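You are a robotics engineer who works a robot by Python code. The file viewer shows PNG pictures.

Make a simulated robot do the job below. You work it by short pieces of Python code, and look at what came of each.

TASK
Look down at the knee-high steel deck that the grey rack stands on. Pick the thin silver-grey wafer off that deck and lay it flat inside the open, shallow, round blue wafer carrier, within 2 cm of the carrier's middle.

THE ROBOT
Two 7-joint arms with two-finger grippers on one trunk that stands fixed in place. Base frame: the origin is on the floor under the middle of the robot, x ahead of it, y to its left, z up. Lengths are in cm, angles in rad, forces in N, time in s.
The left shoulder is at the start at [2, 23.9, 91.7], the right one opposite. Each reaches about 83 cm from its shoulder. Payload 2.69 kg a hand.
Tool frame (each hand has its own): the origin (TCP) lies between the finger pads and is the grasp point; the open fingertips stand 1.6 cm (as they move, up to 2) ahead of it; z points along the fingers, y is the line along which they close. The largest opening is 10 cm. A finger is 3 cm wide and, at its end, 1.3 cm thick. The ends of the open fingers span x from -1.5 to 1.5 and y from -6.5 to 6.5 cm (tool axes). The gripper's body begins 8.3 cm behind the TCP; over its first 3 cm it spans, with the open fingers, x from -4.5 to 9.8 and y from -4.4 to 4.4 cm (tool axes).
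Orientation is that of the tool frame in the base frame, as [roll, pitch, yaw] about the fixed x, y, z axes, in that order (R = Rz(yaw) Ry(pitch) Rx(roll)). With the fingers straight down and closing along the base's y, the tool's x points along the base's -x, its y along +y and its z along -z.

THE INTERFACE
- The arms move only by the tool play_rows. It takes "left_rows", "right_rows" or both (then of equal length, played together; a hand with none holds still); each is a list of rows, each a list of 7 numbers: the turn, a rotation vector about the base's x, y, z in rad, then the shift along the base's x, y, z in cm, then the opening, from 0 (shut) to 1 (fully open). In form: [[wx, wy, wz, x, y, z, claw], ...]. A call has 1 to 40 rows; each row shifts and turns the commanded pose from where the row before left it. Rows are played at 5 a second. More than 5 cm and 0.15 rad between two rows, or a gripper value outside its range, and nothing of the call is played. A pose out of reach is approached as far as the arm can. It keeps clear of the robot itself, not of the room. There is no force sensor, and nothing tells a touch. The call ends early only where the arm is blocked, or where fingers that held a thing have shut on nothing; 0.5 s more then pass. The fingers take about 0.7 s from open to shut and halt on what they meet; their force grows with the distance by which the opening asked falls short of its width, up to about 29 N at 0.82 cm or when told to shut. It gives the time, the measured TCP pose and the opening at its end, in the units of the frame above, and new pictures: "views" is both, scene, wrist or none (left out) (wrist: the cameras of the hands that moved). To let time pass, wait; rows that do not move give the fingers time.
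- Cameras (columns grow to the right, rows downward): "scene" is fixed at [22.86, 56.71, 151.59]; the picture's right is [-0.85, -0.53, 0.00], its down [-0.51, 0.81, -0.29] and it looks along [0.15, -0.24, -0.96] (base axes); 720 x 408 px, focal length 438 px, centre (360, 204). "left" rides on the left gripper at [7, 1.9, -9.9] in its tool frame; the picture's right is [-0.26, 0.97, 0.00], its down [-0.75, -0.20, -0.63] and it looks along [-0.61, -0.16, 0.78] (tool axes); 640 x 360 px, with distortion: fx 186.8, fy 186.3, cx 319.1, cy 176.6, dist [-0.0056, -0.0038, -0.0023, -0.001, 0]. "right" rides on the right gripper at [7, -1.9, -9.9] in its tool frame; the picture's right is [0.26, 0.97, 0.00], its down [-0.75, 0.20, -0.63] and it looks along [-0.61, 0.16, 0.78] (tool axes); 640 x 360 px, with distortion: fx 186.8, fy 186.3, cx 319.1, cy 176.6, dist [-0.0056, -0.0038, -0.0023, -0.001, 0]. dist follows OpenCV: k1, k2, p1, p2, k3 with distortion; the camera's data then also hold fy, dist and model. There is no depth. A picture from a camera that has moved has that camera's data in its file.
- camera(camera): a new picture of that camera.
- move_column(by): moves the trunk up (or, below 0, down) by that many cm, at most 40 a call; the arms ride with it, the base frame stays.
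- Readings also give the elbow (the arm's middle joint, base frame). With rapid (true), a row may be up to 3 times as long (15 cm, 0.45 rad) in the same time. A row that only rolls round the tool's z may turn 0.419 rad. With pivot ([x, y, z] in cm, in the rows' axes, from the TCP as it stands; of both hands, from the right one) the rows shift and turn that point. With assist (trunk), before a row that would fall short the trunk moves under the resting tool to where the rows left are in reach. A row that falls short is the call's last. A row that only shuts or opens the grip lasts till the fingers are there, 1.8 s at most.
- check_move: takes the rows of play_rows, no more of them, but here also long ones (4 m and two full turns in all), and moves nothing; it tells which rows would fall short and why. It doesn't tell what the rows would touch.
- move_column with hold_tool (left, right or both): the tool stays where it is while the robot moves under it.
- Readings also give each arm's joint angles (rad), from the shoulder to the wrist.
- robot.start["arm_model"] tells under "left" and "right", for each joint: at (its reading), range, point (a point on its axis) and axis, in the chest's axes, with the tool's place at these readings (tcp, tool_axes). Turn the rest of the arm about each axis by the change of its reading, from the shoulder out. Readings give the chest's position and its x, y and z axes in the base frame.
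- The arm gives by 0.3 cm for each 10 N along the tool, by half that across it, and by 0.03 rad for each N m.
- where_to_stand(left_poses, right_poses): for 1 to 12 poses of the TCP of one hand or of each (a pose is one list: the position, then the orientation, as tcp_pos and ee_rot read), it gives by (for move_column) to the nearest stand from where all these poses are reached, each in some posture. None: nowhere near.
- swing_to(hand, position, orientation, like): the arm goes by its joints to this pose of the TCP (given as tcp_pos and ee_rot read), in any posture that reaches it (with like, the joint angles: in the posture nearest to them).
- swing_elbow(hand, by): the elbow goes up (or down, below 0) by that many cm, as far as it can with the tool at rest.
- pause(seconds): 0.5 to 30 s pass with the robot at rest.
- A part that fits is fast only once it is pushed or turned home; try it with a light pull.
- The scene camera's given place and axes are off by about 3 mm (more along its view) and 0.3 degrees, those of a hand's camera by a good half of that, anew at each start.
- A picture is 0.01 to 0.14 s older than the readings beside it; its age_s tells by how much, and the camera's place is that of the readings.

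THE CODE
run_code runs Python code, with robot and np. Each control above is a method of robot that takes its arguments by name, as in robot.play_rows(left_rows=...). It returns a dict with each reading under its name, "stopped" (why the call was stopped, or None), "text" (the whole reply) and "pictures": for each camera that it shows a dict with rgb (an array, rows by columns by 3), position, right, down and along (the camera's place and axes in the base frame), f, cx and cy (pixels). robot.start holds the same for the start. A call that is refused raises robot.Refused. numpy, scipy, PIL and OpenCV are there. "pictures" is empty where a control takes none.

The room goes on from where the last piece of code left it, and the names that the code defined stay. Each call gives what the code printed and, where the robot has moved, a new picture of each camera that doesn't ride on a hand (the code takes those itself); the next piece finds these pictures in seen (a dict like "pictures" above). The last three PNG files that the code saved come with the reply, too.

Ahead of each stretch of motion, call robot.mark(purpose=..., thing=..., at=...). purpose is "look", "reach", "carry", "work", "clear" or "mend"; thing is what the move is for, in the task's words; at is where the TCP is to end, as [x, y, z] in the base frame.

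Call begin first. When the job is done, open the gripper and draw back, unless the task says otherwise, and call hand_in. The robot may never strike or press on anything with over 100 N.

Request:
begin()

```text
The code runs in /workdir/runs/start0.
t: 0.0
left_tcp_pos: [38.56, 45.15, 82.39]
left_ee_rot: [-3.139, 0.0, -3.141]
left_gripper_width: 9.98
left_joint angles: [2.817, 0.279, -0.456, 1.834, -0.108, -0.881, -0.454]
left_elbow: [14.36, 34.07, 119.83]
right_tcp_pos: [42.88, 3.26, 77.82]
right_ee_rot: [-3.141, -0.001, 3.139]
right_gripper_width: 10.02
right_joint angles: [2.007, 0.105, 1.262, 1.557, 2.004, 1.339, -1.806]
right_elbow: [31.36, -24.5, 104.71]
trunk travel left (down, up): [-14.4, 54.6]
chest position: [1.59, 0.11, 91.7]
chest axes: [[0.9999, -0.0001, -0.0173], [0.0001, 1.0, -0.0001], [0.0173, 0.0001, 0.9999]]
at 0 s; pictures: scene
```

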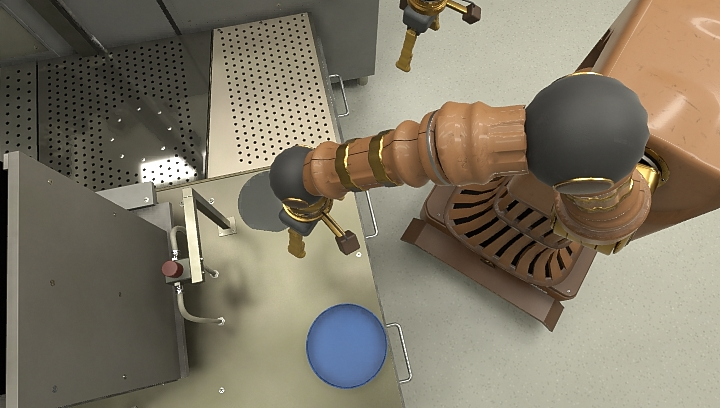

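```python
from PIL import Image
print(robot.start.keys())
print(robot.start['text'])
print(robot.start['arm_model'])
P={}
for c in ['scene','left','right']:
    r=robot.camera(camera=c); p=r['pictures'][c]; P[c]=p
    print(c,{k:v for k,v in p.items() if k!='rgb'})
    im=Image.fromarray(p['rgb']); im.resize((im.width*2,im.height*2),Image.LANCZOS).save(c+'.png')
```

```text
dict_keys(['stopped', 'text', 't', 'left_tcp_pos', 'left_ee_rot', 'left_gripper_width', 'left_joint angles', 'left_elbow', 'right_tcp_pos', 'right_ee_rot', 'right_gripper_width', 'right_joint angles', 'right_elbow', 'trunk travel left (down, up)', 'chest position', 'chest axes', 'pictures', 'arm_model'])
t: 0.0
left_tcp_pos: [38.56, 45.15, 82.39]
left_ee_rot: [-3.139, 0.0, -3.141]
left_gripper_width: 9.98
left_joint angles: [2.817, 0.279, -0.456, 1.834, -0.108, -0.881, -0.454]
left_elbow: [14.36, 34.07, 119.83]
right_tcp_pos: [42.88, 3.26, 77.82]
right_ee_rot: [-3.141, -0.001, 3.139]
right_gripper_width: 10.02
right_joint angles: [2.007, 0.105, 1.262, 1.557, 2.004, 1.339, -1.806]
right_elbow: [31.36, -24.5, 104.71]
trunk travel left (down, up): [-14.4, 54.6]
chest position: [1.59, 0.11, 91.7]
chest axes: [[0.9999, -0.0001, -0.0173], [0.0001, 1.0, -0.0001], [0.0173, 0.0001, 0.9999]]
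{'left': {'at': [2.81661, 0.2789, -0.45571, 1.83382, -0.10856, -0.88226, -0.45344], 'range': [[-1.15192, 2.96706], [-0.40143, 2.56563], [-2.56563, 2.56563], [0.03491, 2.51327], [-2.86234, 2.86234], [-2.00713, 2.00713], [-3.00197, 3.00197]], 'point': [[0.41, 16.97, 0.05], [0.41, 23.88, 0.05], [3.23, 26.54, 8.91], [12.22, 34.0, 28.44], [20.5, 38.32, 24.93], [34.97, 45.14, 12.54], [35.16, 45.13, 7.04]], 'axis': [[0.0, -1.0, -0.0001], [-0.953, 0.0, 0.3028], [-0.2911, -0.2753, -0.9162], [-0.4943, 0.8632, -0.1023], [-0.7152, -0.3371, 0.6122], [0.4379, -0.8989, 0.0167], [-0.0339, 0.002, 0.9994]], 'slides': [False, False, False, False, False, False, False], 'tcp': [35.67, 45.1, -7.95], 'tool_axes': [[-0.9994, -0.0002, -0.0339], [-0.0002, 1.0, -0.002], [0.0339, -0.002, -0.9994]]}, 'right': {'at': [2.00713, 0.10559, 1.26275, 1.55683, 2.00381, 1.33867, -1.80624], 'range': [[-1.15192, 2.96706], [-0.40143, 2.56563], [-2.56563, 2.56563], [0.03491, 2.51327], [-2.86234, 2.86234], [-2.00713, 2.00713], [-3.00197, 3.00197]], 'point': [[0.41, -16.98, 0.05], [0.41, -23.89, 0.05], [9.06, -24.91, 4.26], [29.89, -24.48, 13.42], [34.77, -15.82, 12.6], [39.54, 3.32, 8.09], [39.73, 3.32, 2.6]], 'axis': [[0.0, -1.0, -0.0001], [0.4381, 0.0001, -0.8989], [0.8939, -0.1054, 0.4357], [-0.3888, 0.3015, 0.8706], [0.2356, 0.9461, -0.2225], [-0.9716, 0.2342, -0.033], [0.0339, -0.0003, -0.9994]], 'slides': [False, False, False, False, False, False, False], 'tcp': [40.23, 3.32, -12.4], 'tool_axes': [[-0.9994, 0.0009, -0.0339], [0.0009, 1.0, -0.0003], [0.0339, -0.0003, -0.9994]]}}
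scene {'position': array([ 22.86,  56.71, 151.59]), 'right': array([-0.8459, -0.5334,  0.    ]), 'down': array([-0.5108,  0.8102, -0.2875]), 'along': array([ 0.1534, -0.2432, -0.9578]), 'f': 437.9, 'cx': 360.0, 'cy': 204.0, 'age_s': 0.105}
left {'position': array([31.61, 47.  , 92.41]), 'right': array([ 0.2579,  0.9662, -0.0027]), 'down': array([ 0.7517, -0.1989,  0.6288]), 'along': array([ 0.6069, -0.1643, -0.7776]), 'f': 186.8, 'cx': 319.1, 'cy': 176.6, 'fy': 186.3, 'dist': array([-0.0056, -0.0038, -0.0023, -0.001 ,  0.    ]), 'model': 'radial', 'age_s': 0.094}
right {'position': array([35.94,  1.44, 87.77]), 'right': array([-2.582e-01,  9.661e-01, -2.000e-04]), 'down': array([0.7506, 0.2007, 0.6295]), 'along': array([ 0.6083,  0.1625, -0.7769]), 'f': 186.8, 'cx': 319.1, 'cy': 176.6, 'fy': 186.3, 'dist': array([-0.0056, -0.0038, -0.0023, -0.001 ,  0.    ]), 'model': 'radial', 'age_s': 0.121}
at 0 s; pictures: scene.png, left.png, right.png
```

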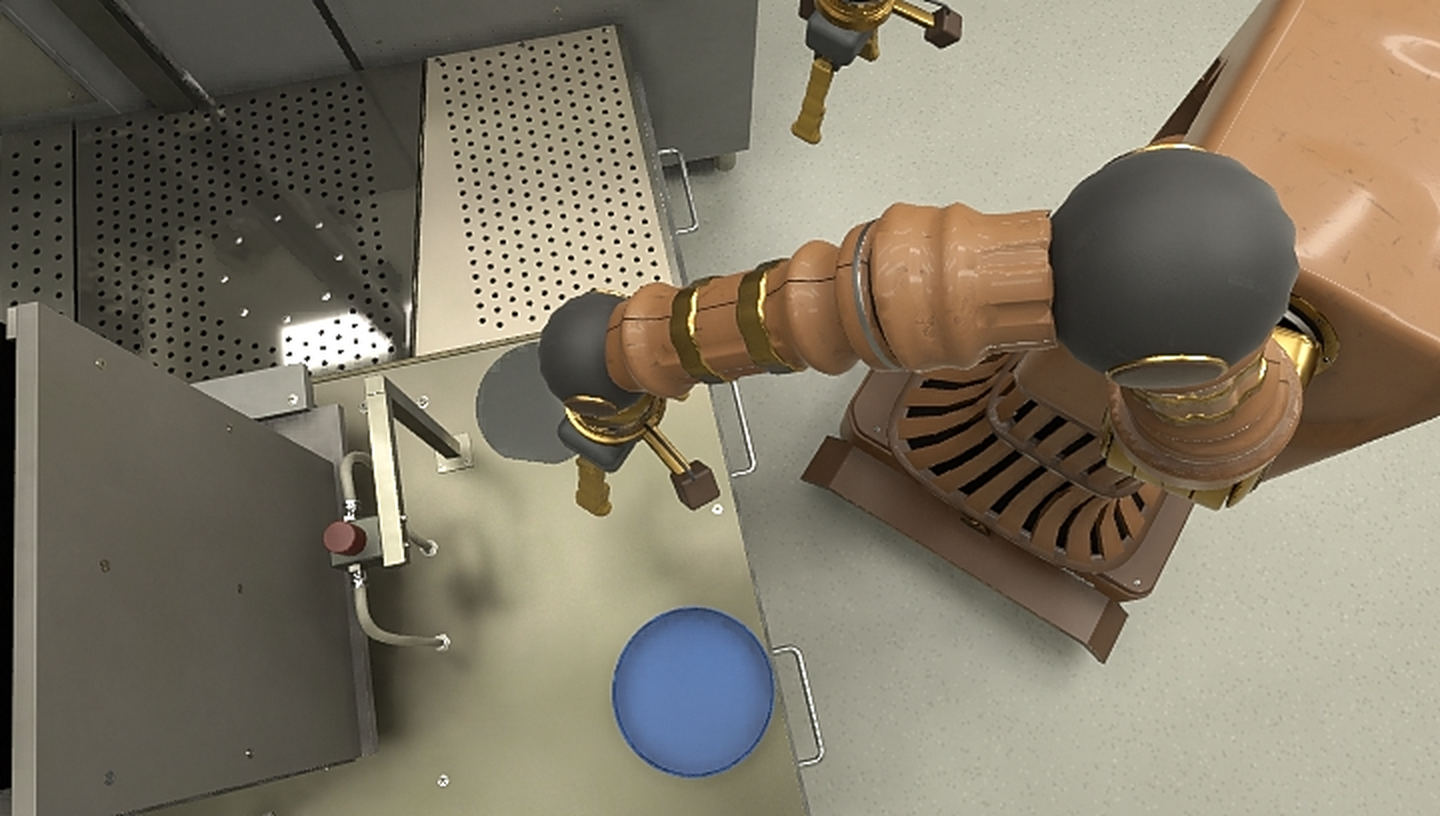

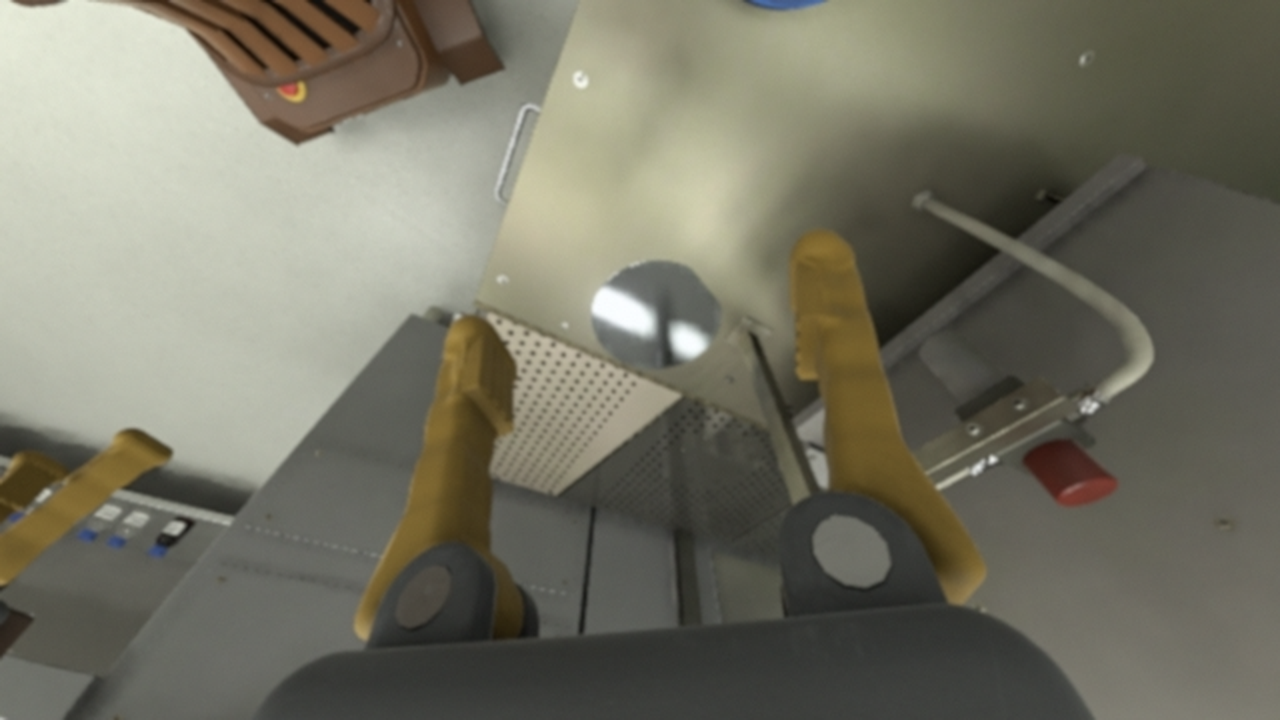

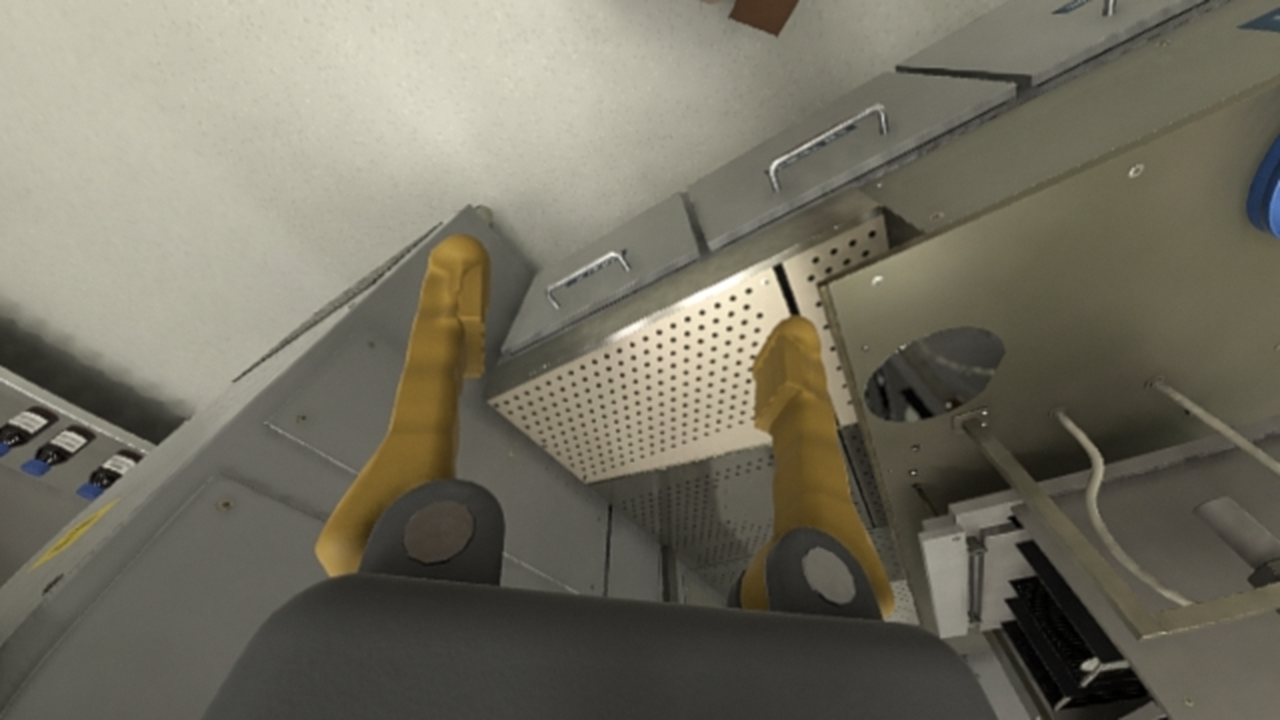

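```python
import cv2
def ray(p,uv):
    uv=np.array(uv,float).reshape(-1,2)
    K=np.array([[p['f'],0,p['cx']],[0,p.get('fy',p['f']),p['cy']],[0,0,1]])
    d=p.get('dist',np.zeros(5))
    n=cv2.undistortPoints(uv.reshape(-1,1,2),K,np.array(d,float)).reshape(-1,2)
    v=n[:,0:1]*p['right']+n[:,1:2]*p['down']+p['along']
    return v/np.linalg.norm(v,axis=1,keepdims=True)
def onz(p,uv,z):
    v=ray(p,uv); t=(z-p['position'][2])/v[:,2]
    return p['position']+v*t[:,None]
def proj(p,X):
    X=np.array(X,float).reshape(-1,3)-p['position']
    c=np.stack([X@p['right'],X@p['down'],X@p['along']],1)
    K=np.array([[p['f'],0,p['cx']],[0,p.get('fy',p['f']),p['cy']],[0,0,1]])
    u,_=cv2.projectPoints(c,np.zeros(3),np.zeros(3),K,np.array(p.get('dist',np.zeros(5)),float))
    return u.reshape(-1,2)
def tri(obs):
    A=np.zeros((3,3));b=np.zeros(3)
    for p,uv in obs:
        v=ray(p,uv)[0];M=np.eye(3)-np.outer(v,v);A+=M;b+=M@p['position']
    X=np.linalg.solve(A,b)
    return X,[np.round(proj(p,X)[0]-uv,1) for p,uv in obs]
def crop(p,box,s,name):
    im=Image.fromarray(p['rgb']).crop(box); im.resize((im.width*s,im.height*s),Image.BICUBIC).save(name)
S,L,Rr=P['scene'],P['left'],P['right']
print(tri([(S,(358.3,254.5)),(L,(290,39.3)),(Rr,(567.6,85.2))]))
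print(tri([(S,(221.5,321)),(L,(461,100)),(Rr,(577,191.5))]))
print(tri([(L,(251,139.5)),(Rr,(438.5,140))]))
print(tri([(S,(221.3,390)),(L,(543,29.5))]))
crop(S,(200,130,420,408),4,'a.png');crop(L,(220,100,400,240),7,'b.png');crop(Rr,(390,60,640,260),5,'c.png')
```

```text
(array([32.22925122, 42.22580435, 55.69119539]), [array([ 0.8, -0.5]), array([1.6, 1.3]), array([ 0.8, -0.8])])
(array([49.15852152, 69.9224013 , 55.9965835 ]), [array([-0.4,  0.3]), array([-0.8,  1.2]), array([ 0.8, -0.7])])
(array([46.35219181, 27.71086331, 55.93511436]), [array([0. , 0.1]), array([ 0.1, -0.1])])
(array([40.75959721, 80.58563651, 56.08355421]), [array([0.6, 0.5]), array([-0.4,  1.3])])
at 0 s; pictures: a.png, b.png, c.png
```

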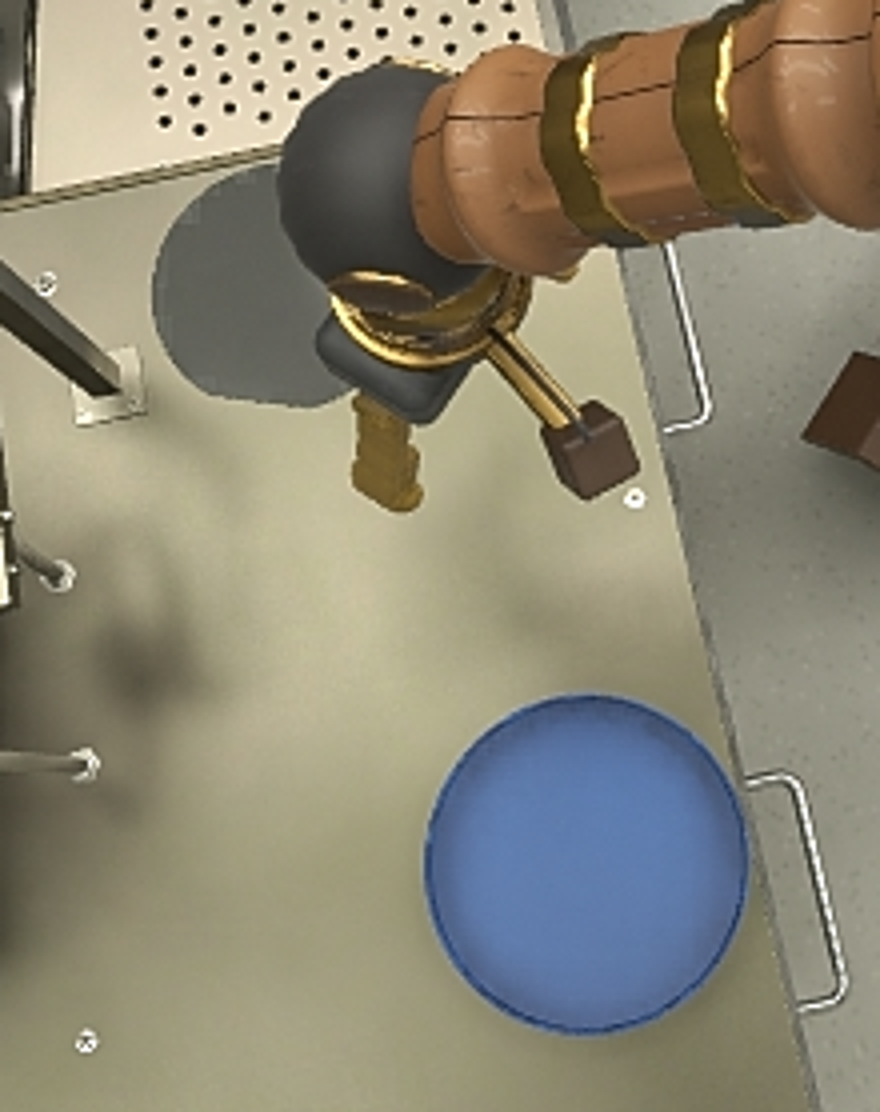

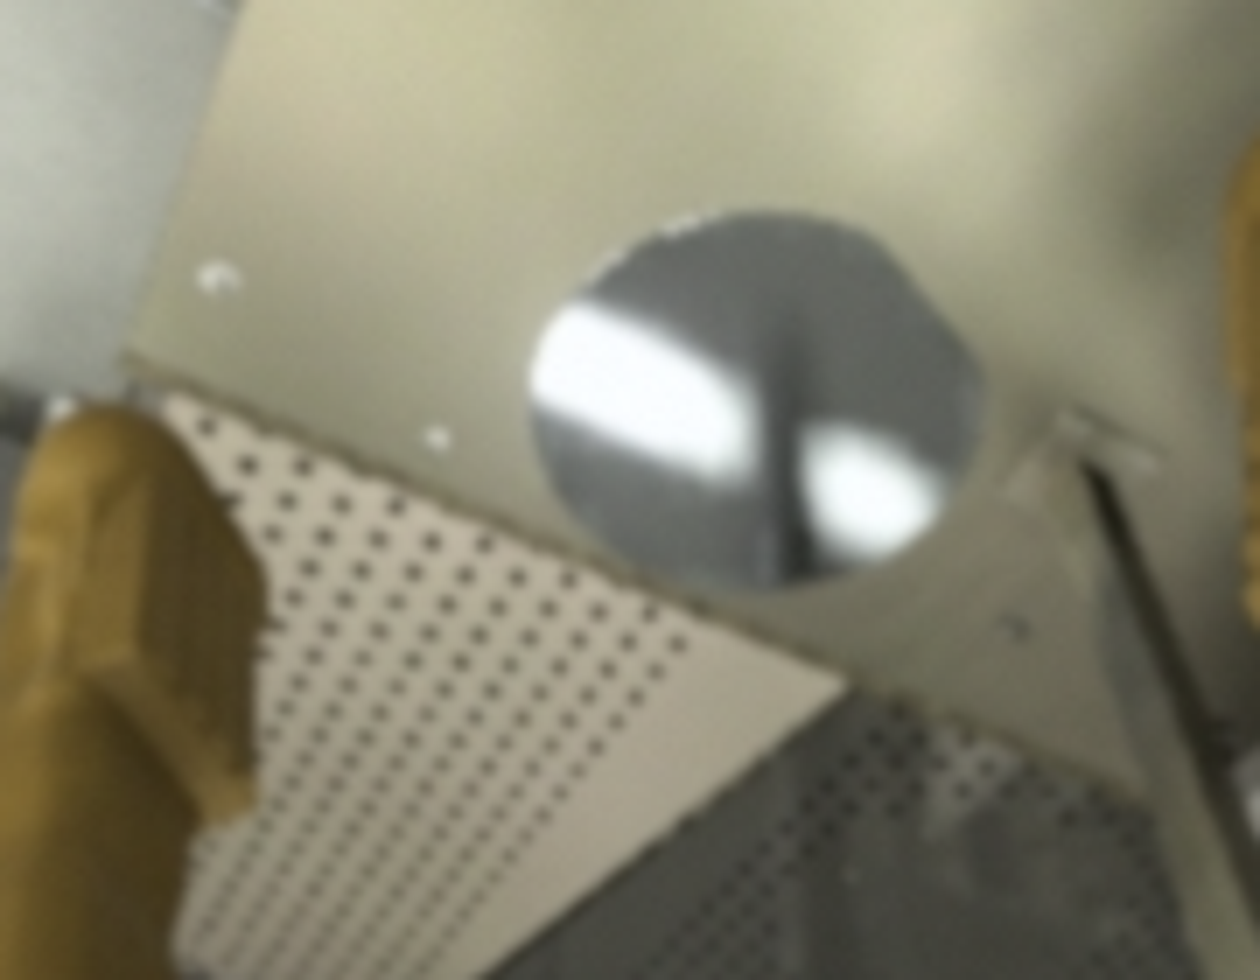

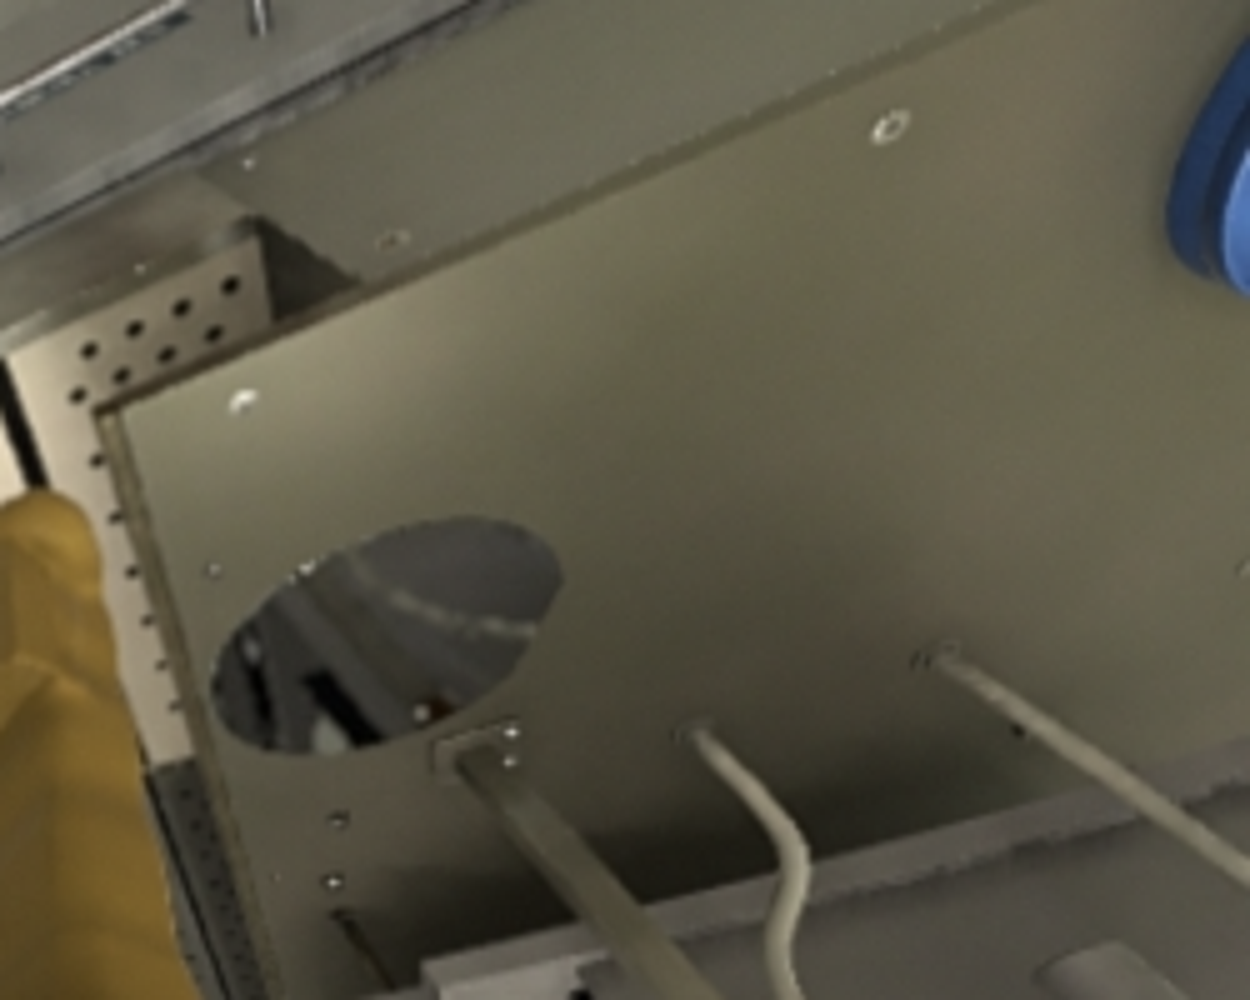

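```python
from PIL import ImageDraw
def ortho(p,z,x0=10,x1=80,y0=10,y1=90,s=12,name=None,grid=5):
    # image: up = +x, left = +y
    W=int((y1-y0)*s);H=int((x1-x0)*s)
    yy=y1-(np.arange(W)+.5)/s; xx=x1-(np.arange(H)+.5)/s
    Y,X=np.meshgrid(yy,xx)
    pts=np.stack([X.ravel(),Y.ravel(),np.full(X.size,z)],1)
    d=pts-p['position']; c=np.stack([d@p['right'],d@p['down'],d@p['along']],1)
    zz=np.maximum(c[:,2],1e-3); a=c[:,0]/zz;b=c[:,1]/zz
    k=p.get('dist',np.zeros(5)); r2=a*a+b*b
    bad=(c[:,2]<1e-2)|(r2>5)
    rad=1+k[0]*r2+k[1]*r2*r2
    u=(a*rad+2*k[2]*a*b+k[3]*(r2+2*a*a))*p['f']+p['cx']; v=(b*rad+k[2]*(r2+2*b*b)+2*k[3]*a*b)*p.get('fy',p['f'])+p['cy']
    u[bad]=-10
    im=cv2.remap(p['rgb'],u.reshape(H,W).astype(np.float32),v.reshape(H,W).astype(np.float32),cv2.INTER_CUBIC)
    I=Image.fromarray(im);D=ImageDraw.Draw(I)
    if grid:
        for x in np.arange(np.ceil(x0/grid)*grid,x1,grid):
            for y in np.arange(np.ceil(y0/grid)*grid,y1,grid):
                cu,cv=(y1-y)*s,(x1-x)*s
                D.line([cu-3,cv,cu+3,cv],fill=(255,0,0));D.line([cu,cv-3,cu,cv+3],fill=(255,0,0))
            D.text((2,(x1-x)*s-12),str(x),fill=(255,0,0))
        for y in np.arange(np.ceil(y0/grid)*grid,y1,grid): D.text(((y1-y)*s,2),str(y),fill=(255,0,0))
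    if name: I.save(name)
    return im
for p,n in [(S,'a'),(L,'b'),(Rr,'c')]: ortho(p,55.8,name=n+'.png')
```

```text
at 0 s; pictures: a.png, b.png, c.png
```

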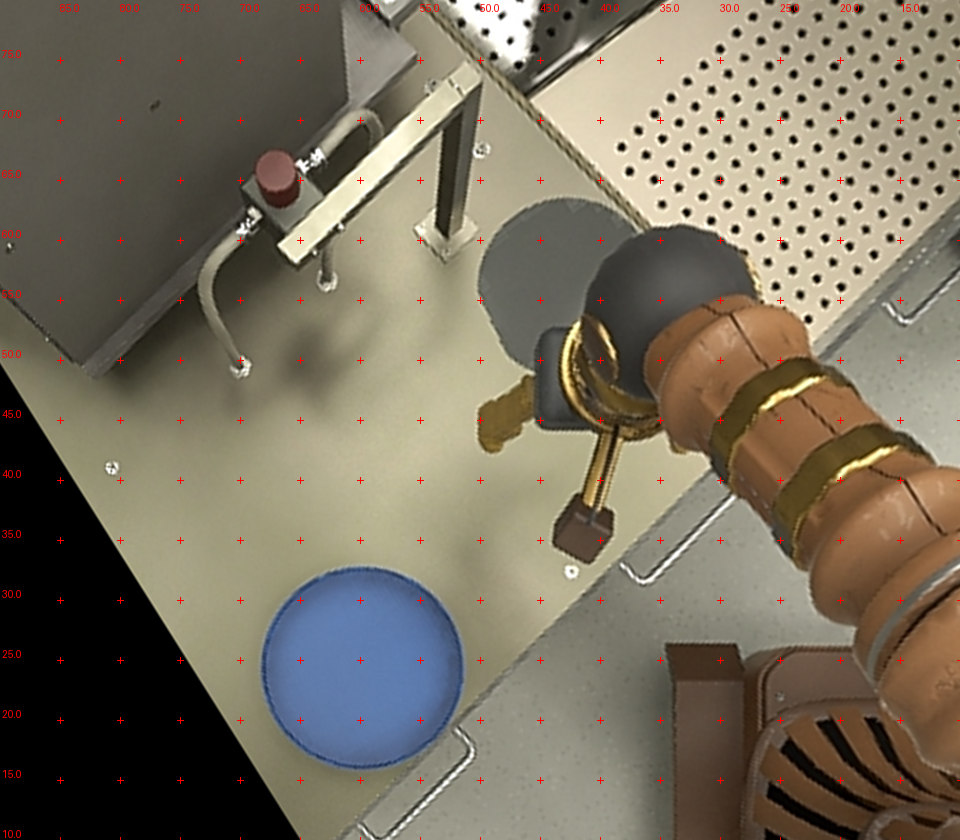

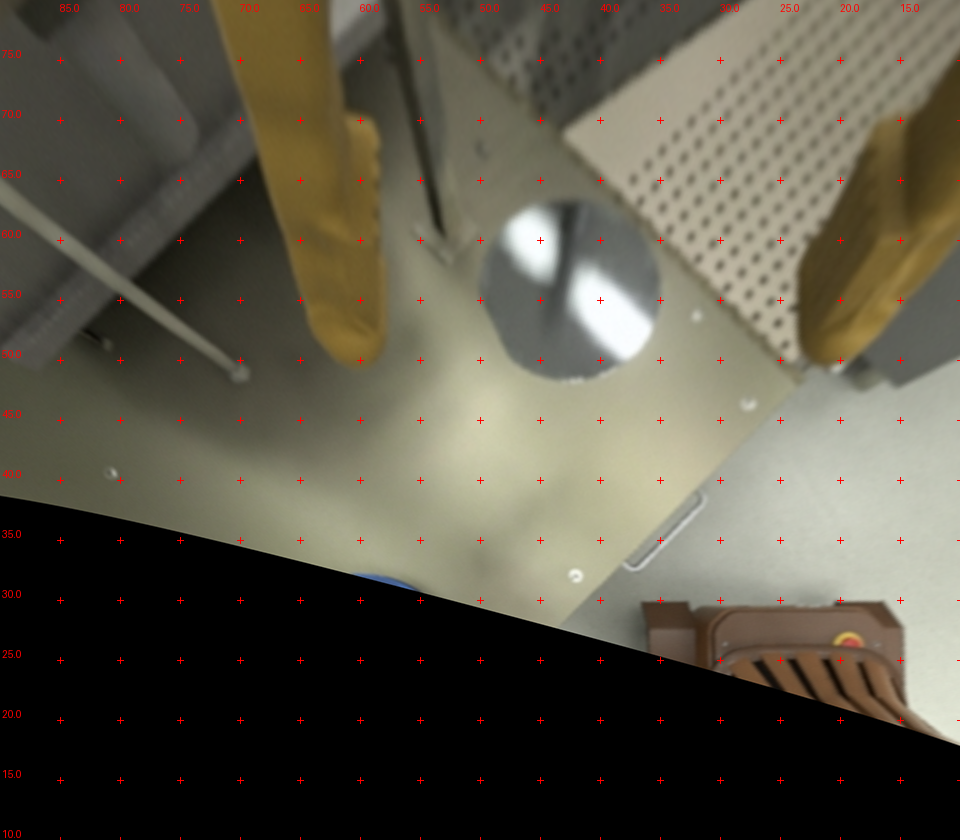

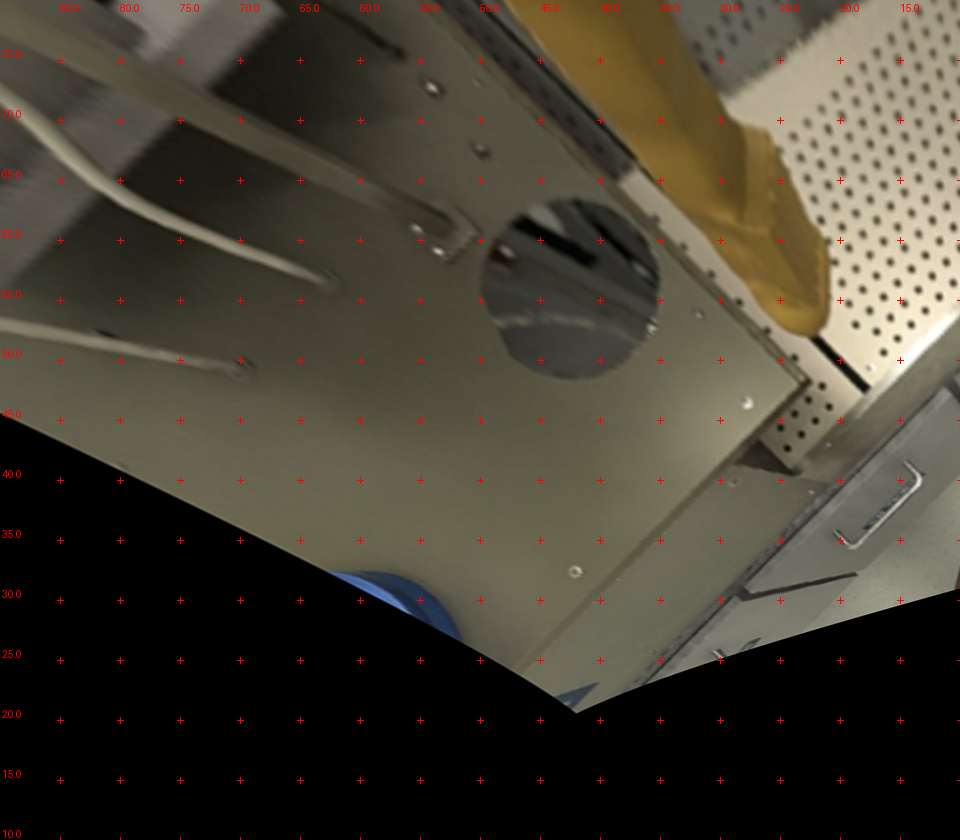

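```python
print('post top',tri([(S,(190,189)),(Rr,(571,317))]))
for z in (72,75,78): print(z,onz(S,[(190,189),(201,281),(172,269)],z).round(1))
print('perf corner',tri([(S,(213.5,29.5)),(L,(278,247)),(Rr,(293,241.5))]))
print('handle',tri([(S,(377,235)),(L,(263,53)),(Rr,(440,53))]))
ortho(S,55.8,10,40,45,75,30,'a.png',grid=2)
crop(Rr,(590,50,640,130),12,'b.png')
crop(S,(150,150,290,240),9,'c.png')
```

```text
post top (array([60.87688352, 51.82866221, 79.56536302]), [array([-0.3, -0.4]), array([ 0.3, -0.4])])
72 [[64.8 51.3 72. ]
 [52.1 64.  72. ]
 [57.9 65.1 72. ]]
75 [[63.2 51.5 75. ]
 [51.  63.8 75. ]
 [56.6 64.8 75. ]]
78 [[61.6 51.8 78. ]
 [49.9 63.5 78. ]
 [55.3 64.5 78. ]]
perf corner (array([102.37691749,   8.60237692,  46.86055986]), [array([-0.2,  0. ]), array([-0.1,  0.2]), array([ 0.1, -0.2])])
handle (array([33.15590848, 31.40643075, 33.40101639]), [array([ 0.3, -1.2]), array([ 1.1, -0.5]), array([ 0.3, -0.3])])
at 0 s; pictures: a.png, b.png, c.png
```

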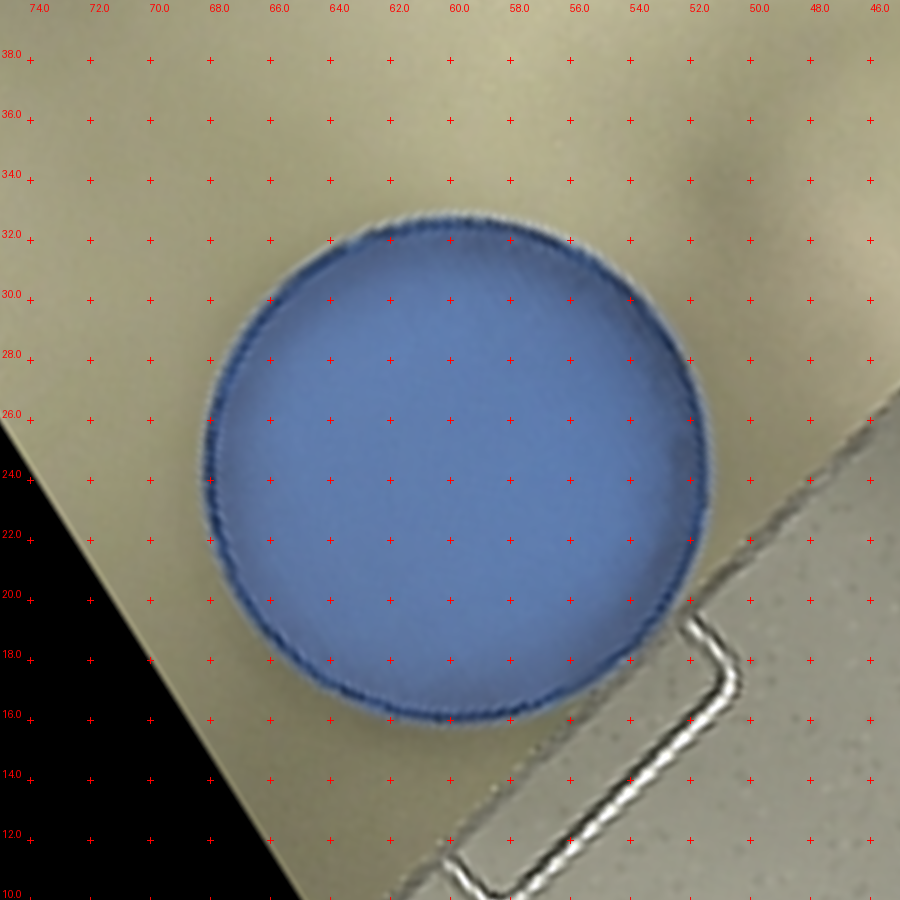

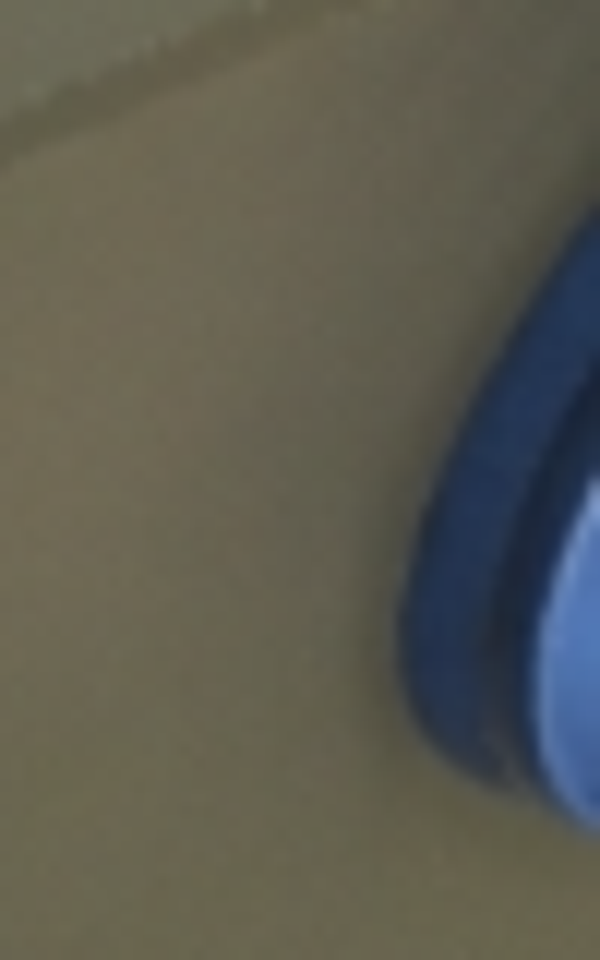

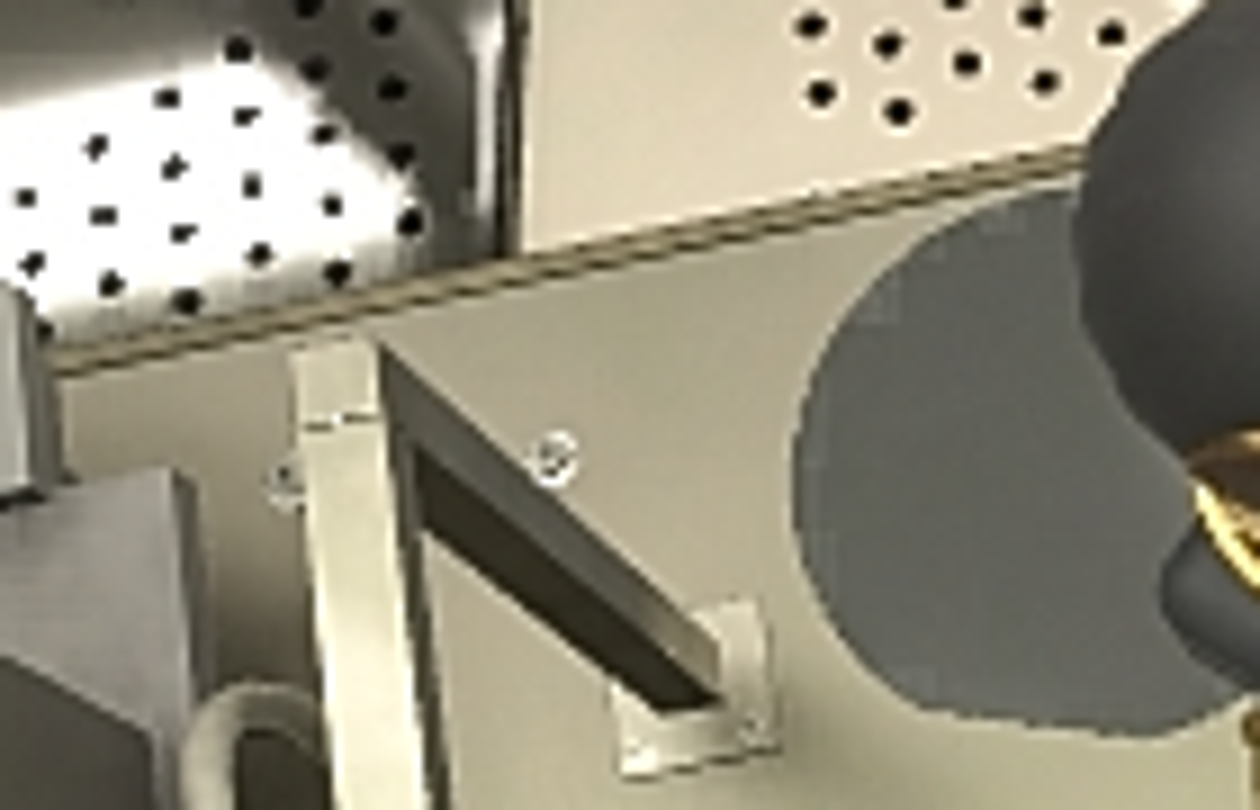

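```python
from scipy.spatial.transform import Rotation as Ro, Slerp
from scipy.optimize import least_squares
def cp(box,s,pts): return (np.array(pts,float)+.5)/s-.5+np.array(box[:2])
rim=cp((590,50),12,[(595,478),(560,560),(540,640),(535,700),(545,770),(580,825)])
bot=cp((590,50),12,[(595,210),(520,330),(450,450),(405,570),(400,650),(430,740)])
for z in (57,57.5,58,58.5):
    k=(151.59-z)/(151.59-55.8); c=S['position'][:2]+k*(np.array([24.35,59.8])-S['position'][:2])
    print(z,8.5*k,np.linalg.norm(onz(Rr,rim,z)[:,:2]-c,axis=1).round(2))
print(np.linalg.norm(onz(Rr,bot,55.8)[:,:2]-c,axis=1).round(2))
n=np.array([.713,.701,0]);n/=np.linalg.norm(n);t=np.array([-n[1],n[0],0]);ez=np.array([0,0,1.]);C0=np.array([48.3,23.3,0])
def ori(pitch_deg,d=n):  # pitch below horizontal
    a=np.radians(pitch_deg); z=d*np.cos(a)-ez*np.sin(a); x=np.array([-d[1],d[0],0]); y=np.cross(z,x)
    return Ro.from_matrix(np.stack([x,y,z],1))
def D(a,b,z): return C0+n*a+t*b+ez*z
def dk(X): X=np.array(X,float); return np.stack([(X-C0)@n,(X-C0)@t,X[...,2]],-1)
st=robot.start
def pose(r): return np.array(r['left_tcp_pos'],float),Ro.from_euler('xyz',r['left_ee_rot'])
def longrows(p,R,wps):
    rows=[]
    for q,Q,g in wps:
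        rows.append(list((Q*R.inv()).as_rotvec())+list(q-p)+[g]);p,R=q,Q
    return [[float(x) for x in r] for r in rows]
print(dk([[55.9,42.4,0],[53.7,31.9,0],[46.4,27.7,0],[32.3,42.2,0],[24.35,59.75,0]]))
wps=[(D(17.5,8.7,63),ori(90),0),(D(17.5,8.7,57.8),ori(90),0),(D(2.6,14.5,57.8),ori(90),0),(D(0,14.5,63),ori(70),0),(D(-8,14.5,60),ori(20),.4),(D(-8,14.5,55.8),ori(0),.4),(D(-3.5,14.5,55.8),ori(0),.4),(D(-3.5,14.5,62),ori(0),0),(D(1,42.8,62),ori(12),0),(D(1,42.8,59),ori(12),0),(D(0,42.8,60),ori(45),0.3)]
print(robot.check_move(left_rows=longrows(*pose(st),wps))['text'])
print(robot.where_to_stand(left_poses=[list(map(float,list(q)+list(Q.as_euler('xyz')))) for q,Q,g in wps])['text'])
```

```text
57 8.393517068587535 [7.65 7.69 7.71 7.77 7.93 8.15]
57.5 8.349149180499008 [8.39 8.35 8.28 8.23 8.23 8.25]
58 8.304781292410482 [9.15 9.05 8.89 8.76 8.61 8.46]
58.5 8.260413404321953 [9.92 9.77 9.54 9.34 9.07 8.76]
[8.48 8.38 8.43 8.41 8.3  8.19]
[[18.81006328  8.29165359  0.        ]
 [ 9.87993626  2.34666988  0.        ]
 [ 1.72989895  4.46961404  0.        ]
 [ 1.84111174 24.69454004  0.        ]
 [ 8.4760748  42.7827203   0.        ]]
every row is in reach
by: None
at 0 s; pictures: scene
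```

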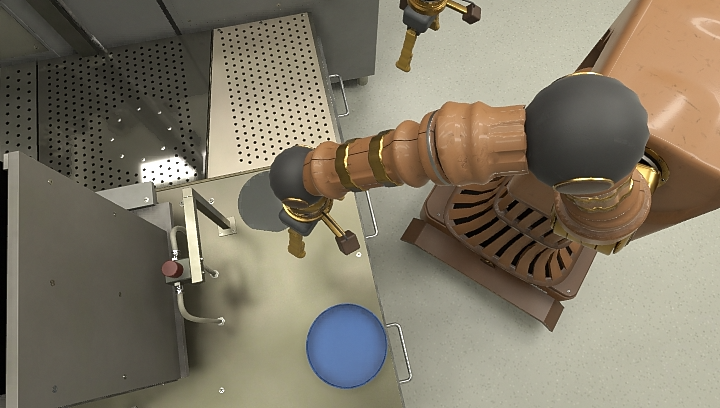

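```python
def pl(q,Q): return list(map(float,list(q)+list(Q.as_euler('xyz'))))
for q,Q,g in wps: print(np.round(pl(q,Q),2),robot.where_to_stand(left_poses=[pl(q,Q)])['text'])
r=robot.check_move(left_rows=longrows(*pose(st),wps));print({k:v for k,v in r.items()})
```

```text
[54.68 41.77 63.    3.14  0.    2.35] by: -10.0
[54.68 41.77 57.8   3.14  0.    2.35] by: -10.0
[39.99 35.46 57.8   3.14  0.    2.35] by: 0.0
[38.13 33.64 63.    2.79  0.    2.35] by: 0.0
[32.43 28.03 60.    1.92  0.    2.35] by: 10.0
[32.43 28.03 55.8   1.57  0.    2.35] by: 0.0
[35.64 31.19 55.8   1.57  0.    2.35] by: 0.0
[35.64 31.19 62.    1.57  0.    2.35] by: 0.0
[19.01 54.52 62.    1.78  0.    2.35] by: 0.0
[19.01 54.52 59.    1.78  0.    2.35] by: 0.0
[18.29 53.82 60.    2.36  0.    2.35] by: 0.0
{'stopped': None, 'text': 'every row is in reach', 'every row is in reach': '', 'pictures': {}}
at 0 s; pictures: scene
```

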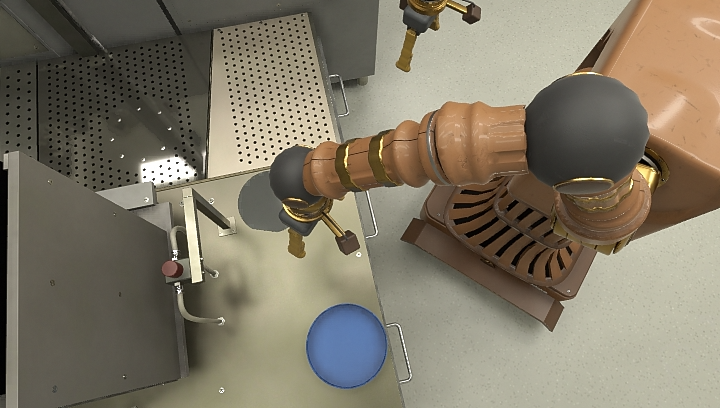

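```python
crop(Rr,(170,100,450,260),5,'a.png');crop(L,(0,190,120,310),8,'b.png');crop(S,(380,0,490,80),10,'c.png')
AM=st['arm_model']['left']
def fk(q,chest=None,axes=None):
    chest=np.array(st['chest position'] if chest is None else chest);A=np.array(st['chest axes'] if axes is None else axes).T
    Rm=np.eye(3);T=np.zeros(3);pts=[]
    for i in range(7):
        p0=np.array(AM['point'][i]);a=np.array(AM['axis'][i]);a=a/np.linalg.norm(a)
        pts.append(Rm@p0+T)
        Ri=Ro.from_rotvec(a*(q[i]-AM['at'][i])).as_matrix()
        T=T+Rm@(p0-Ri@p0);Rm=Rm@Ri
    return chest+A@(Rm@np.array(AM['tcp'])+T),Ro.from_matrix(A@Rm@np.array(AM['tool_axes']).T),[chest+A@x for x in pts]
q0=np.array(st['left_joint angles']);a,b,c=fk(q0);print(a,b.as_euler('xyz'),c[3])
rg=np.array(AM['range'])
def ik(p,R,q):
    def f(x):
        a,b,_=fk(x);return np.r_[(a-p),30*(b*R.inv()).as_rotvec(),0.05*(x-q)]
    s=least_squares(f,np.clip(q,rg[:,0]+1e-3,rg[:,1]-1e-3),bounds=(rg[:,0],rg[:,1]));return s.x,np.abs(s.fun[:6]).max()
q=q0
for p_,R_,g in wps:
    q,e=ik(p_,R_,q);print(q.round(2),round(e,2),fk(q)[2][3].round(0))
```

```text
[37.14136427 45.21567815 83.13589575] [-3.13956387  0.01808418 -3.14137648] [ 14.29245155  34.11542622 119.92610426]
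[ 1.97  0.35 -0.04  1.08 -0.13 -0.86 -1.05] 0.0 [ 31.  35. 101.]
[ 1.83  0.36 -0.    1.01 -0.12 -0.81 -1.06] 0.0 [32. 35. 97.]
[ 2.15  0.27 -0.14  1.86 -0.11 -0.27 -0.99] 0.0 [ 30.  33. 106.]
[ 2.3  -0.08 -0.22  2.22  0.05  0.17 -0.9 ] 0.0 [ 28.  22. 111.]
[ 1.74 -0.4   0.14  2.28  1.12  1.52 -1.08] 0.0 [32. 11. 94.]
[ 1.37 -0.4   0.02  1.91  1.26  1.85 -1.1 ] 0.0 [30. 11. 83.]
[ 1.4  -0.35 -0.05  1.88  1.17  1.77 -1.14] 0.0 [31. 13. 84.]
[ 1.59 -0.36  0.01  2.1   1.19  1.77 -1.1 ] 0.0 [32. 13. 89.]
[ 1.21  0.18 -0.55  2.31  0.56  1.97 -0.47] 0.0 [31. 31. 78.]
[ 1.16  0.19 -0.5   2.22  0.59  1.94 -0.52] 0.0 [30. 31. 77.]
[ 1.31  0.05 -0.9   2.44 -0.15  1.66 -0.34] 0.0 [32. 28. 82.]
at 0 s; pictures: a.png, b.png, c.png
```

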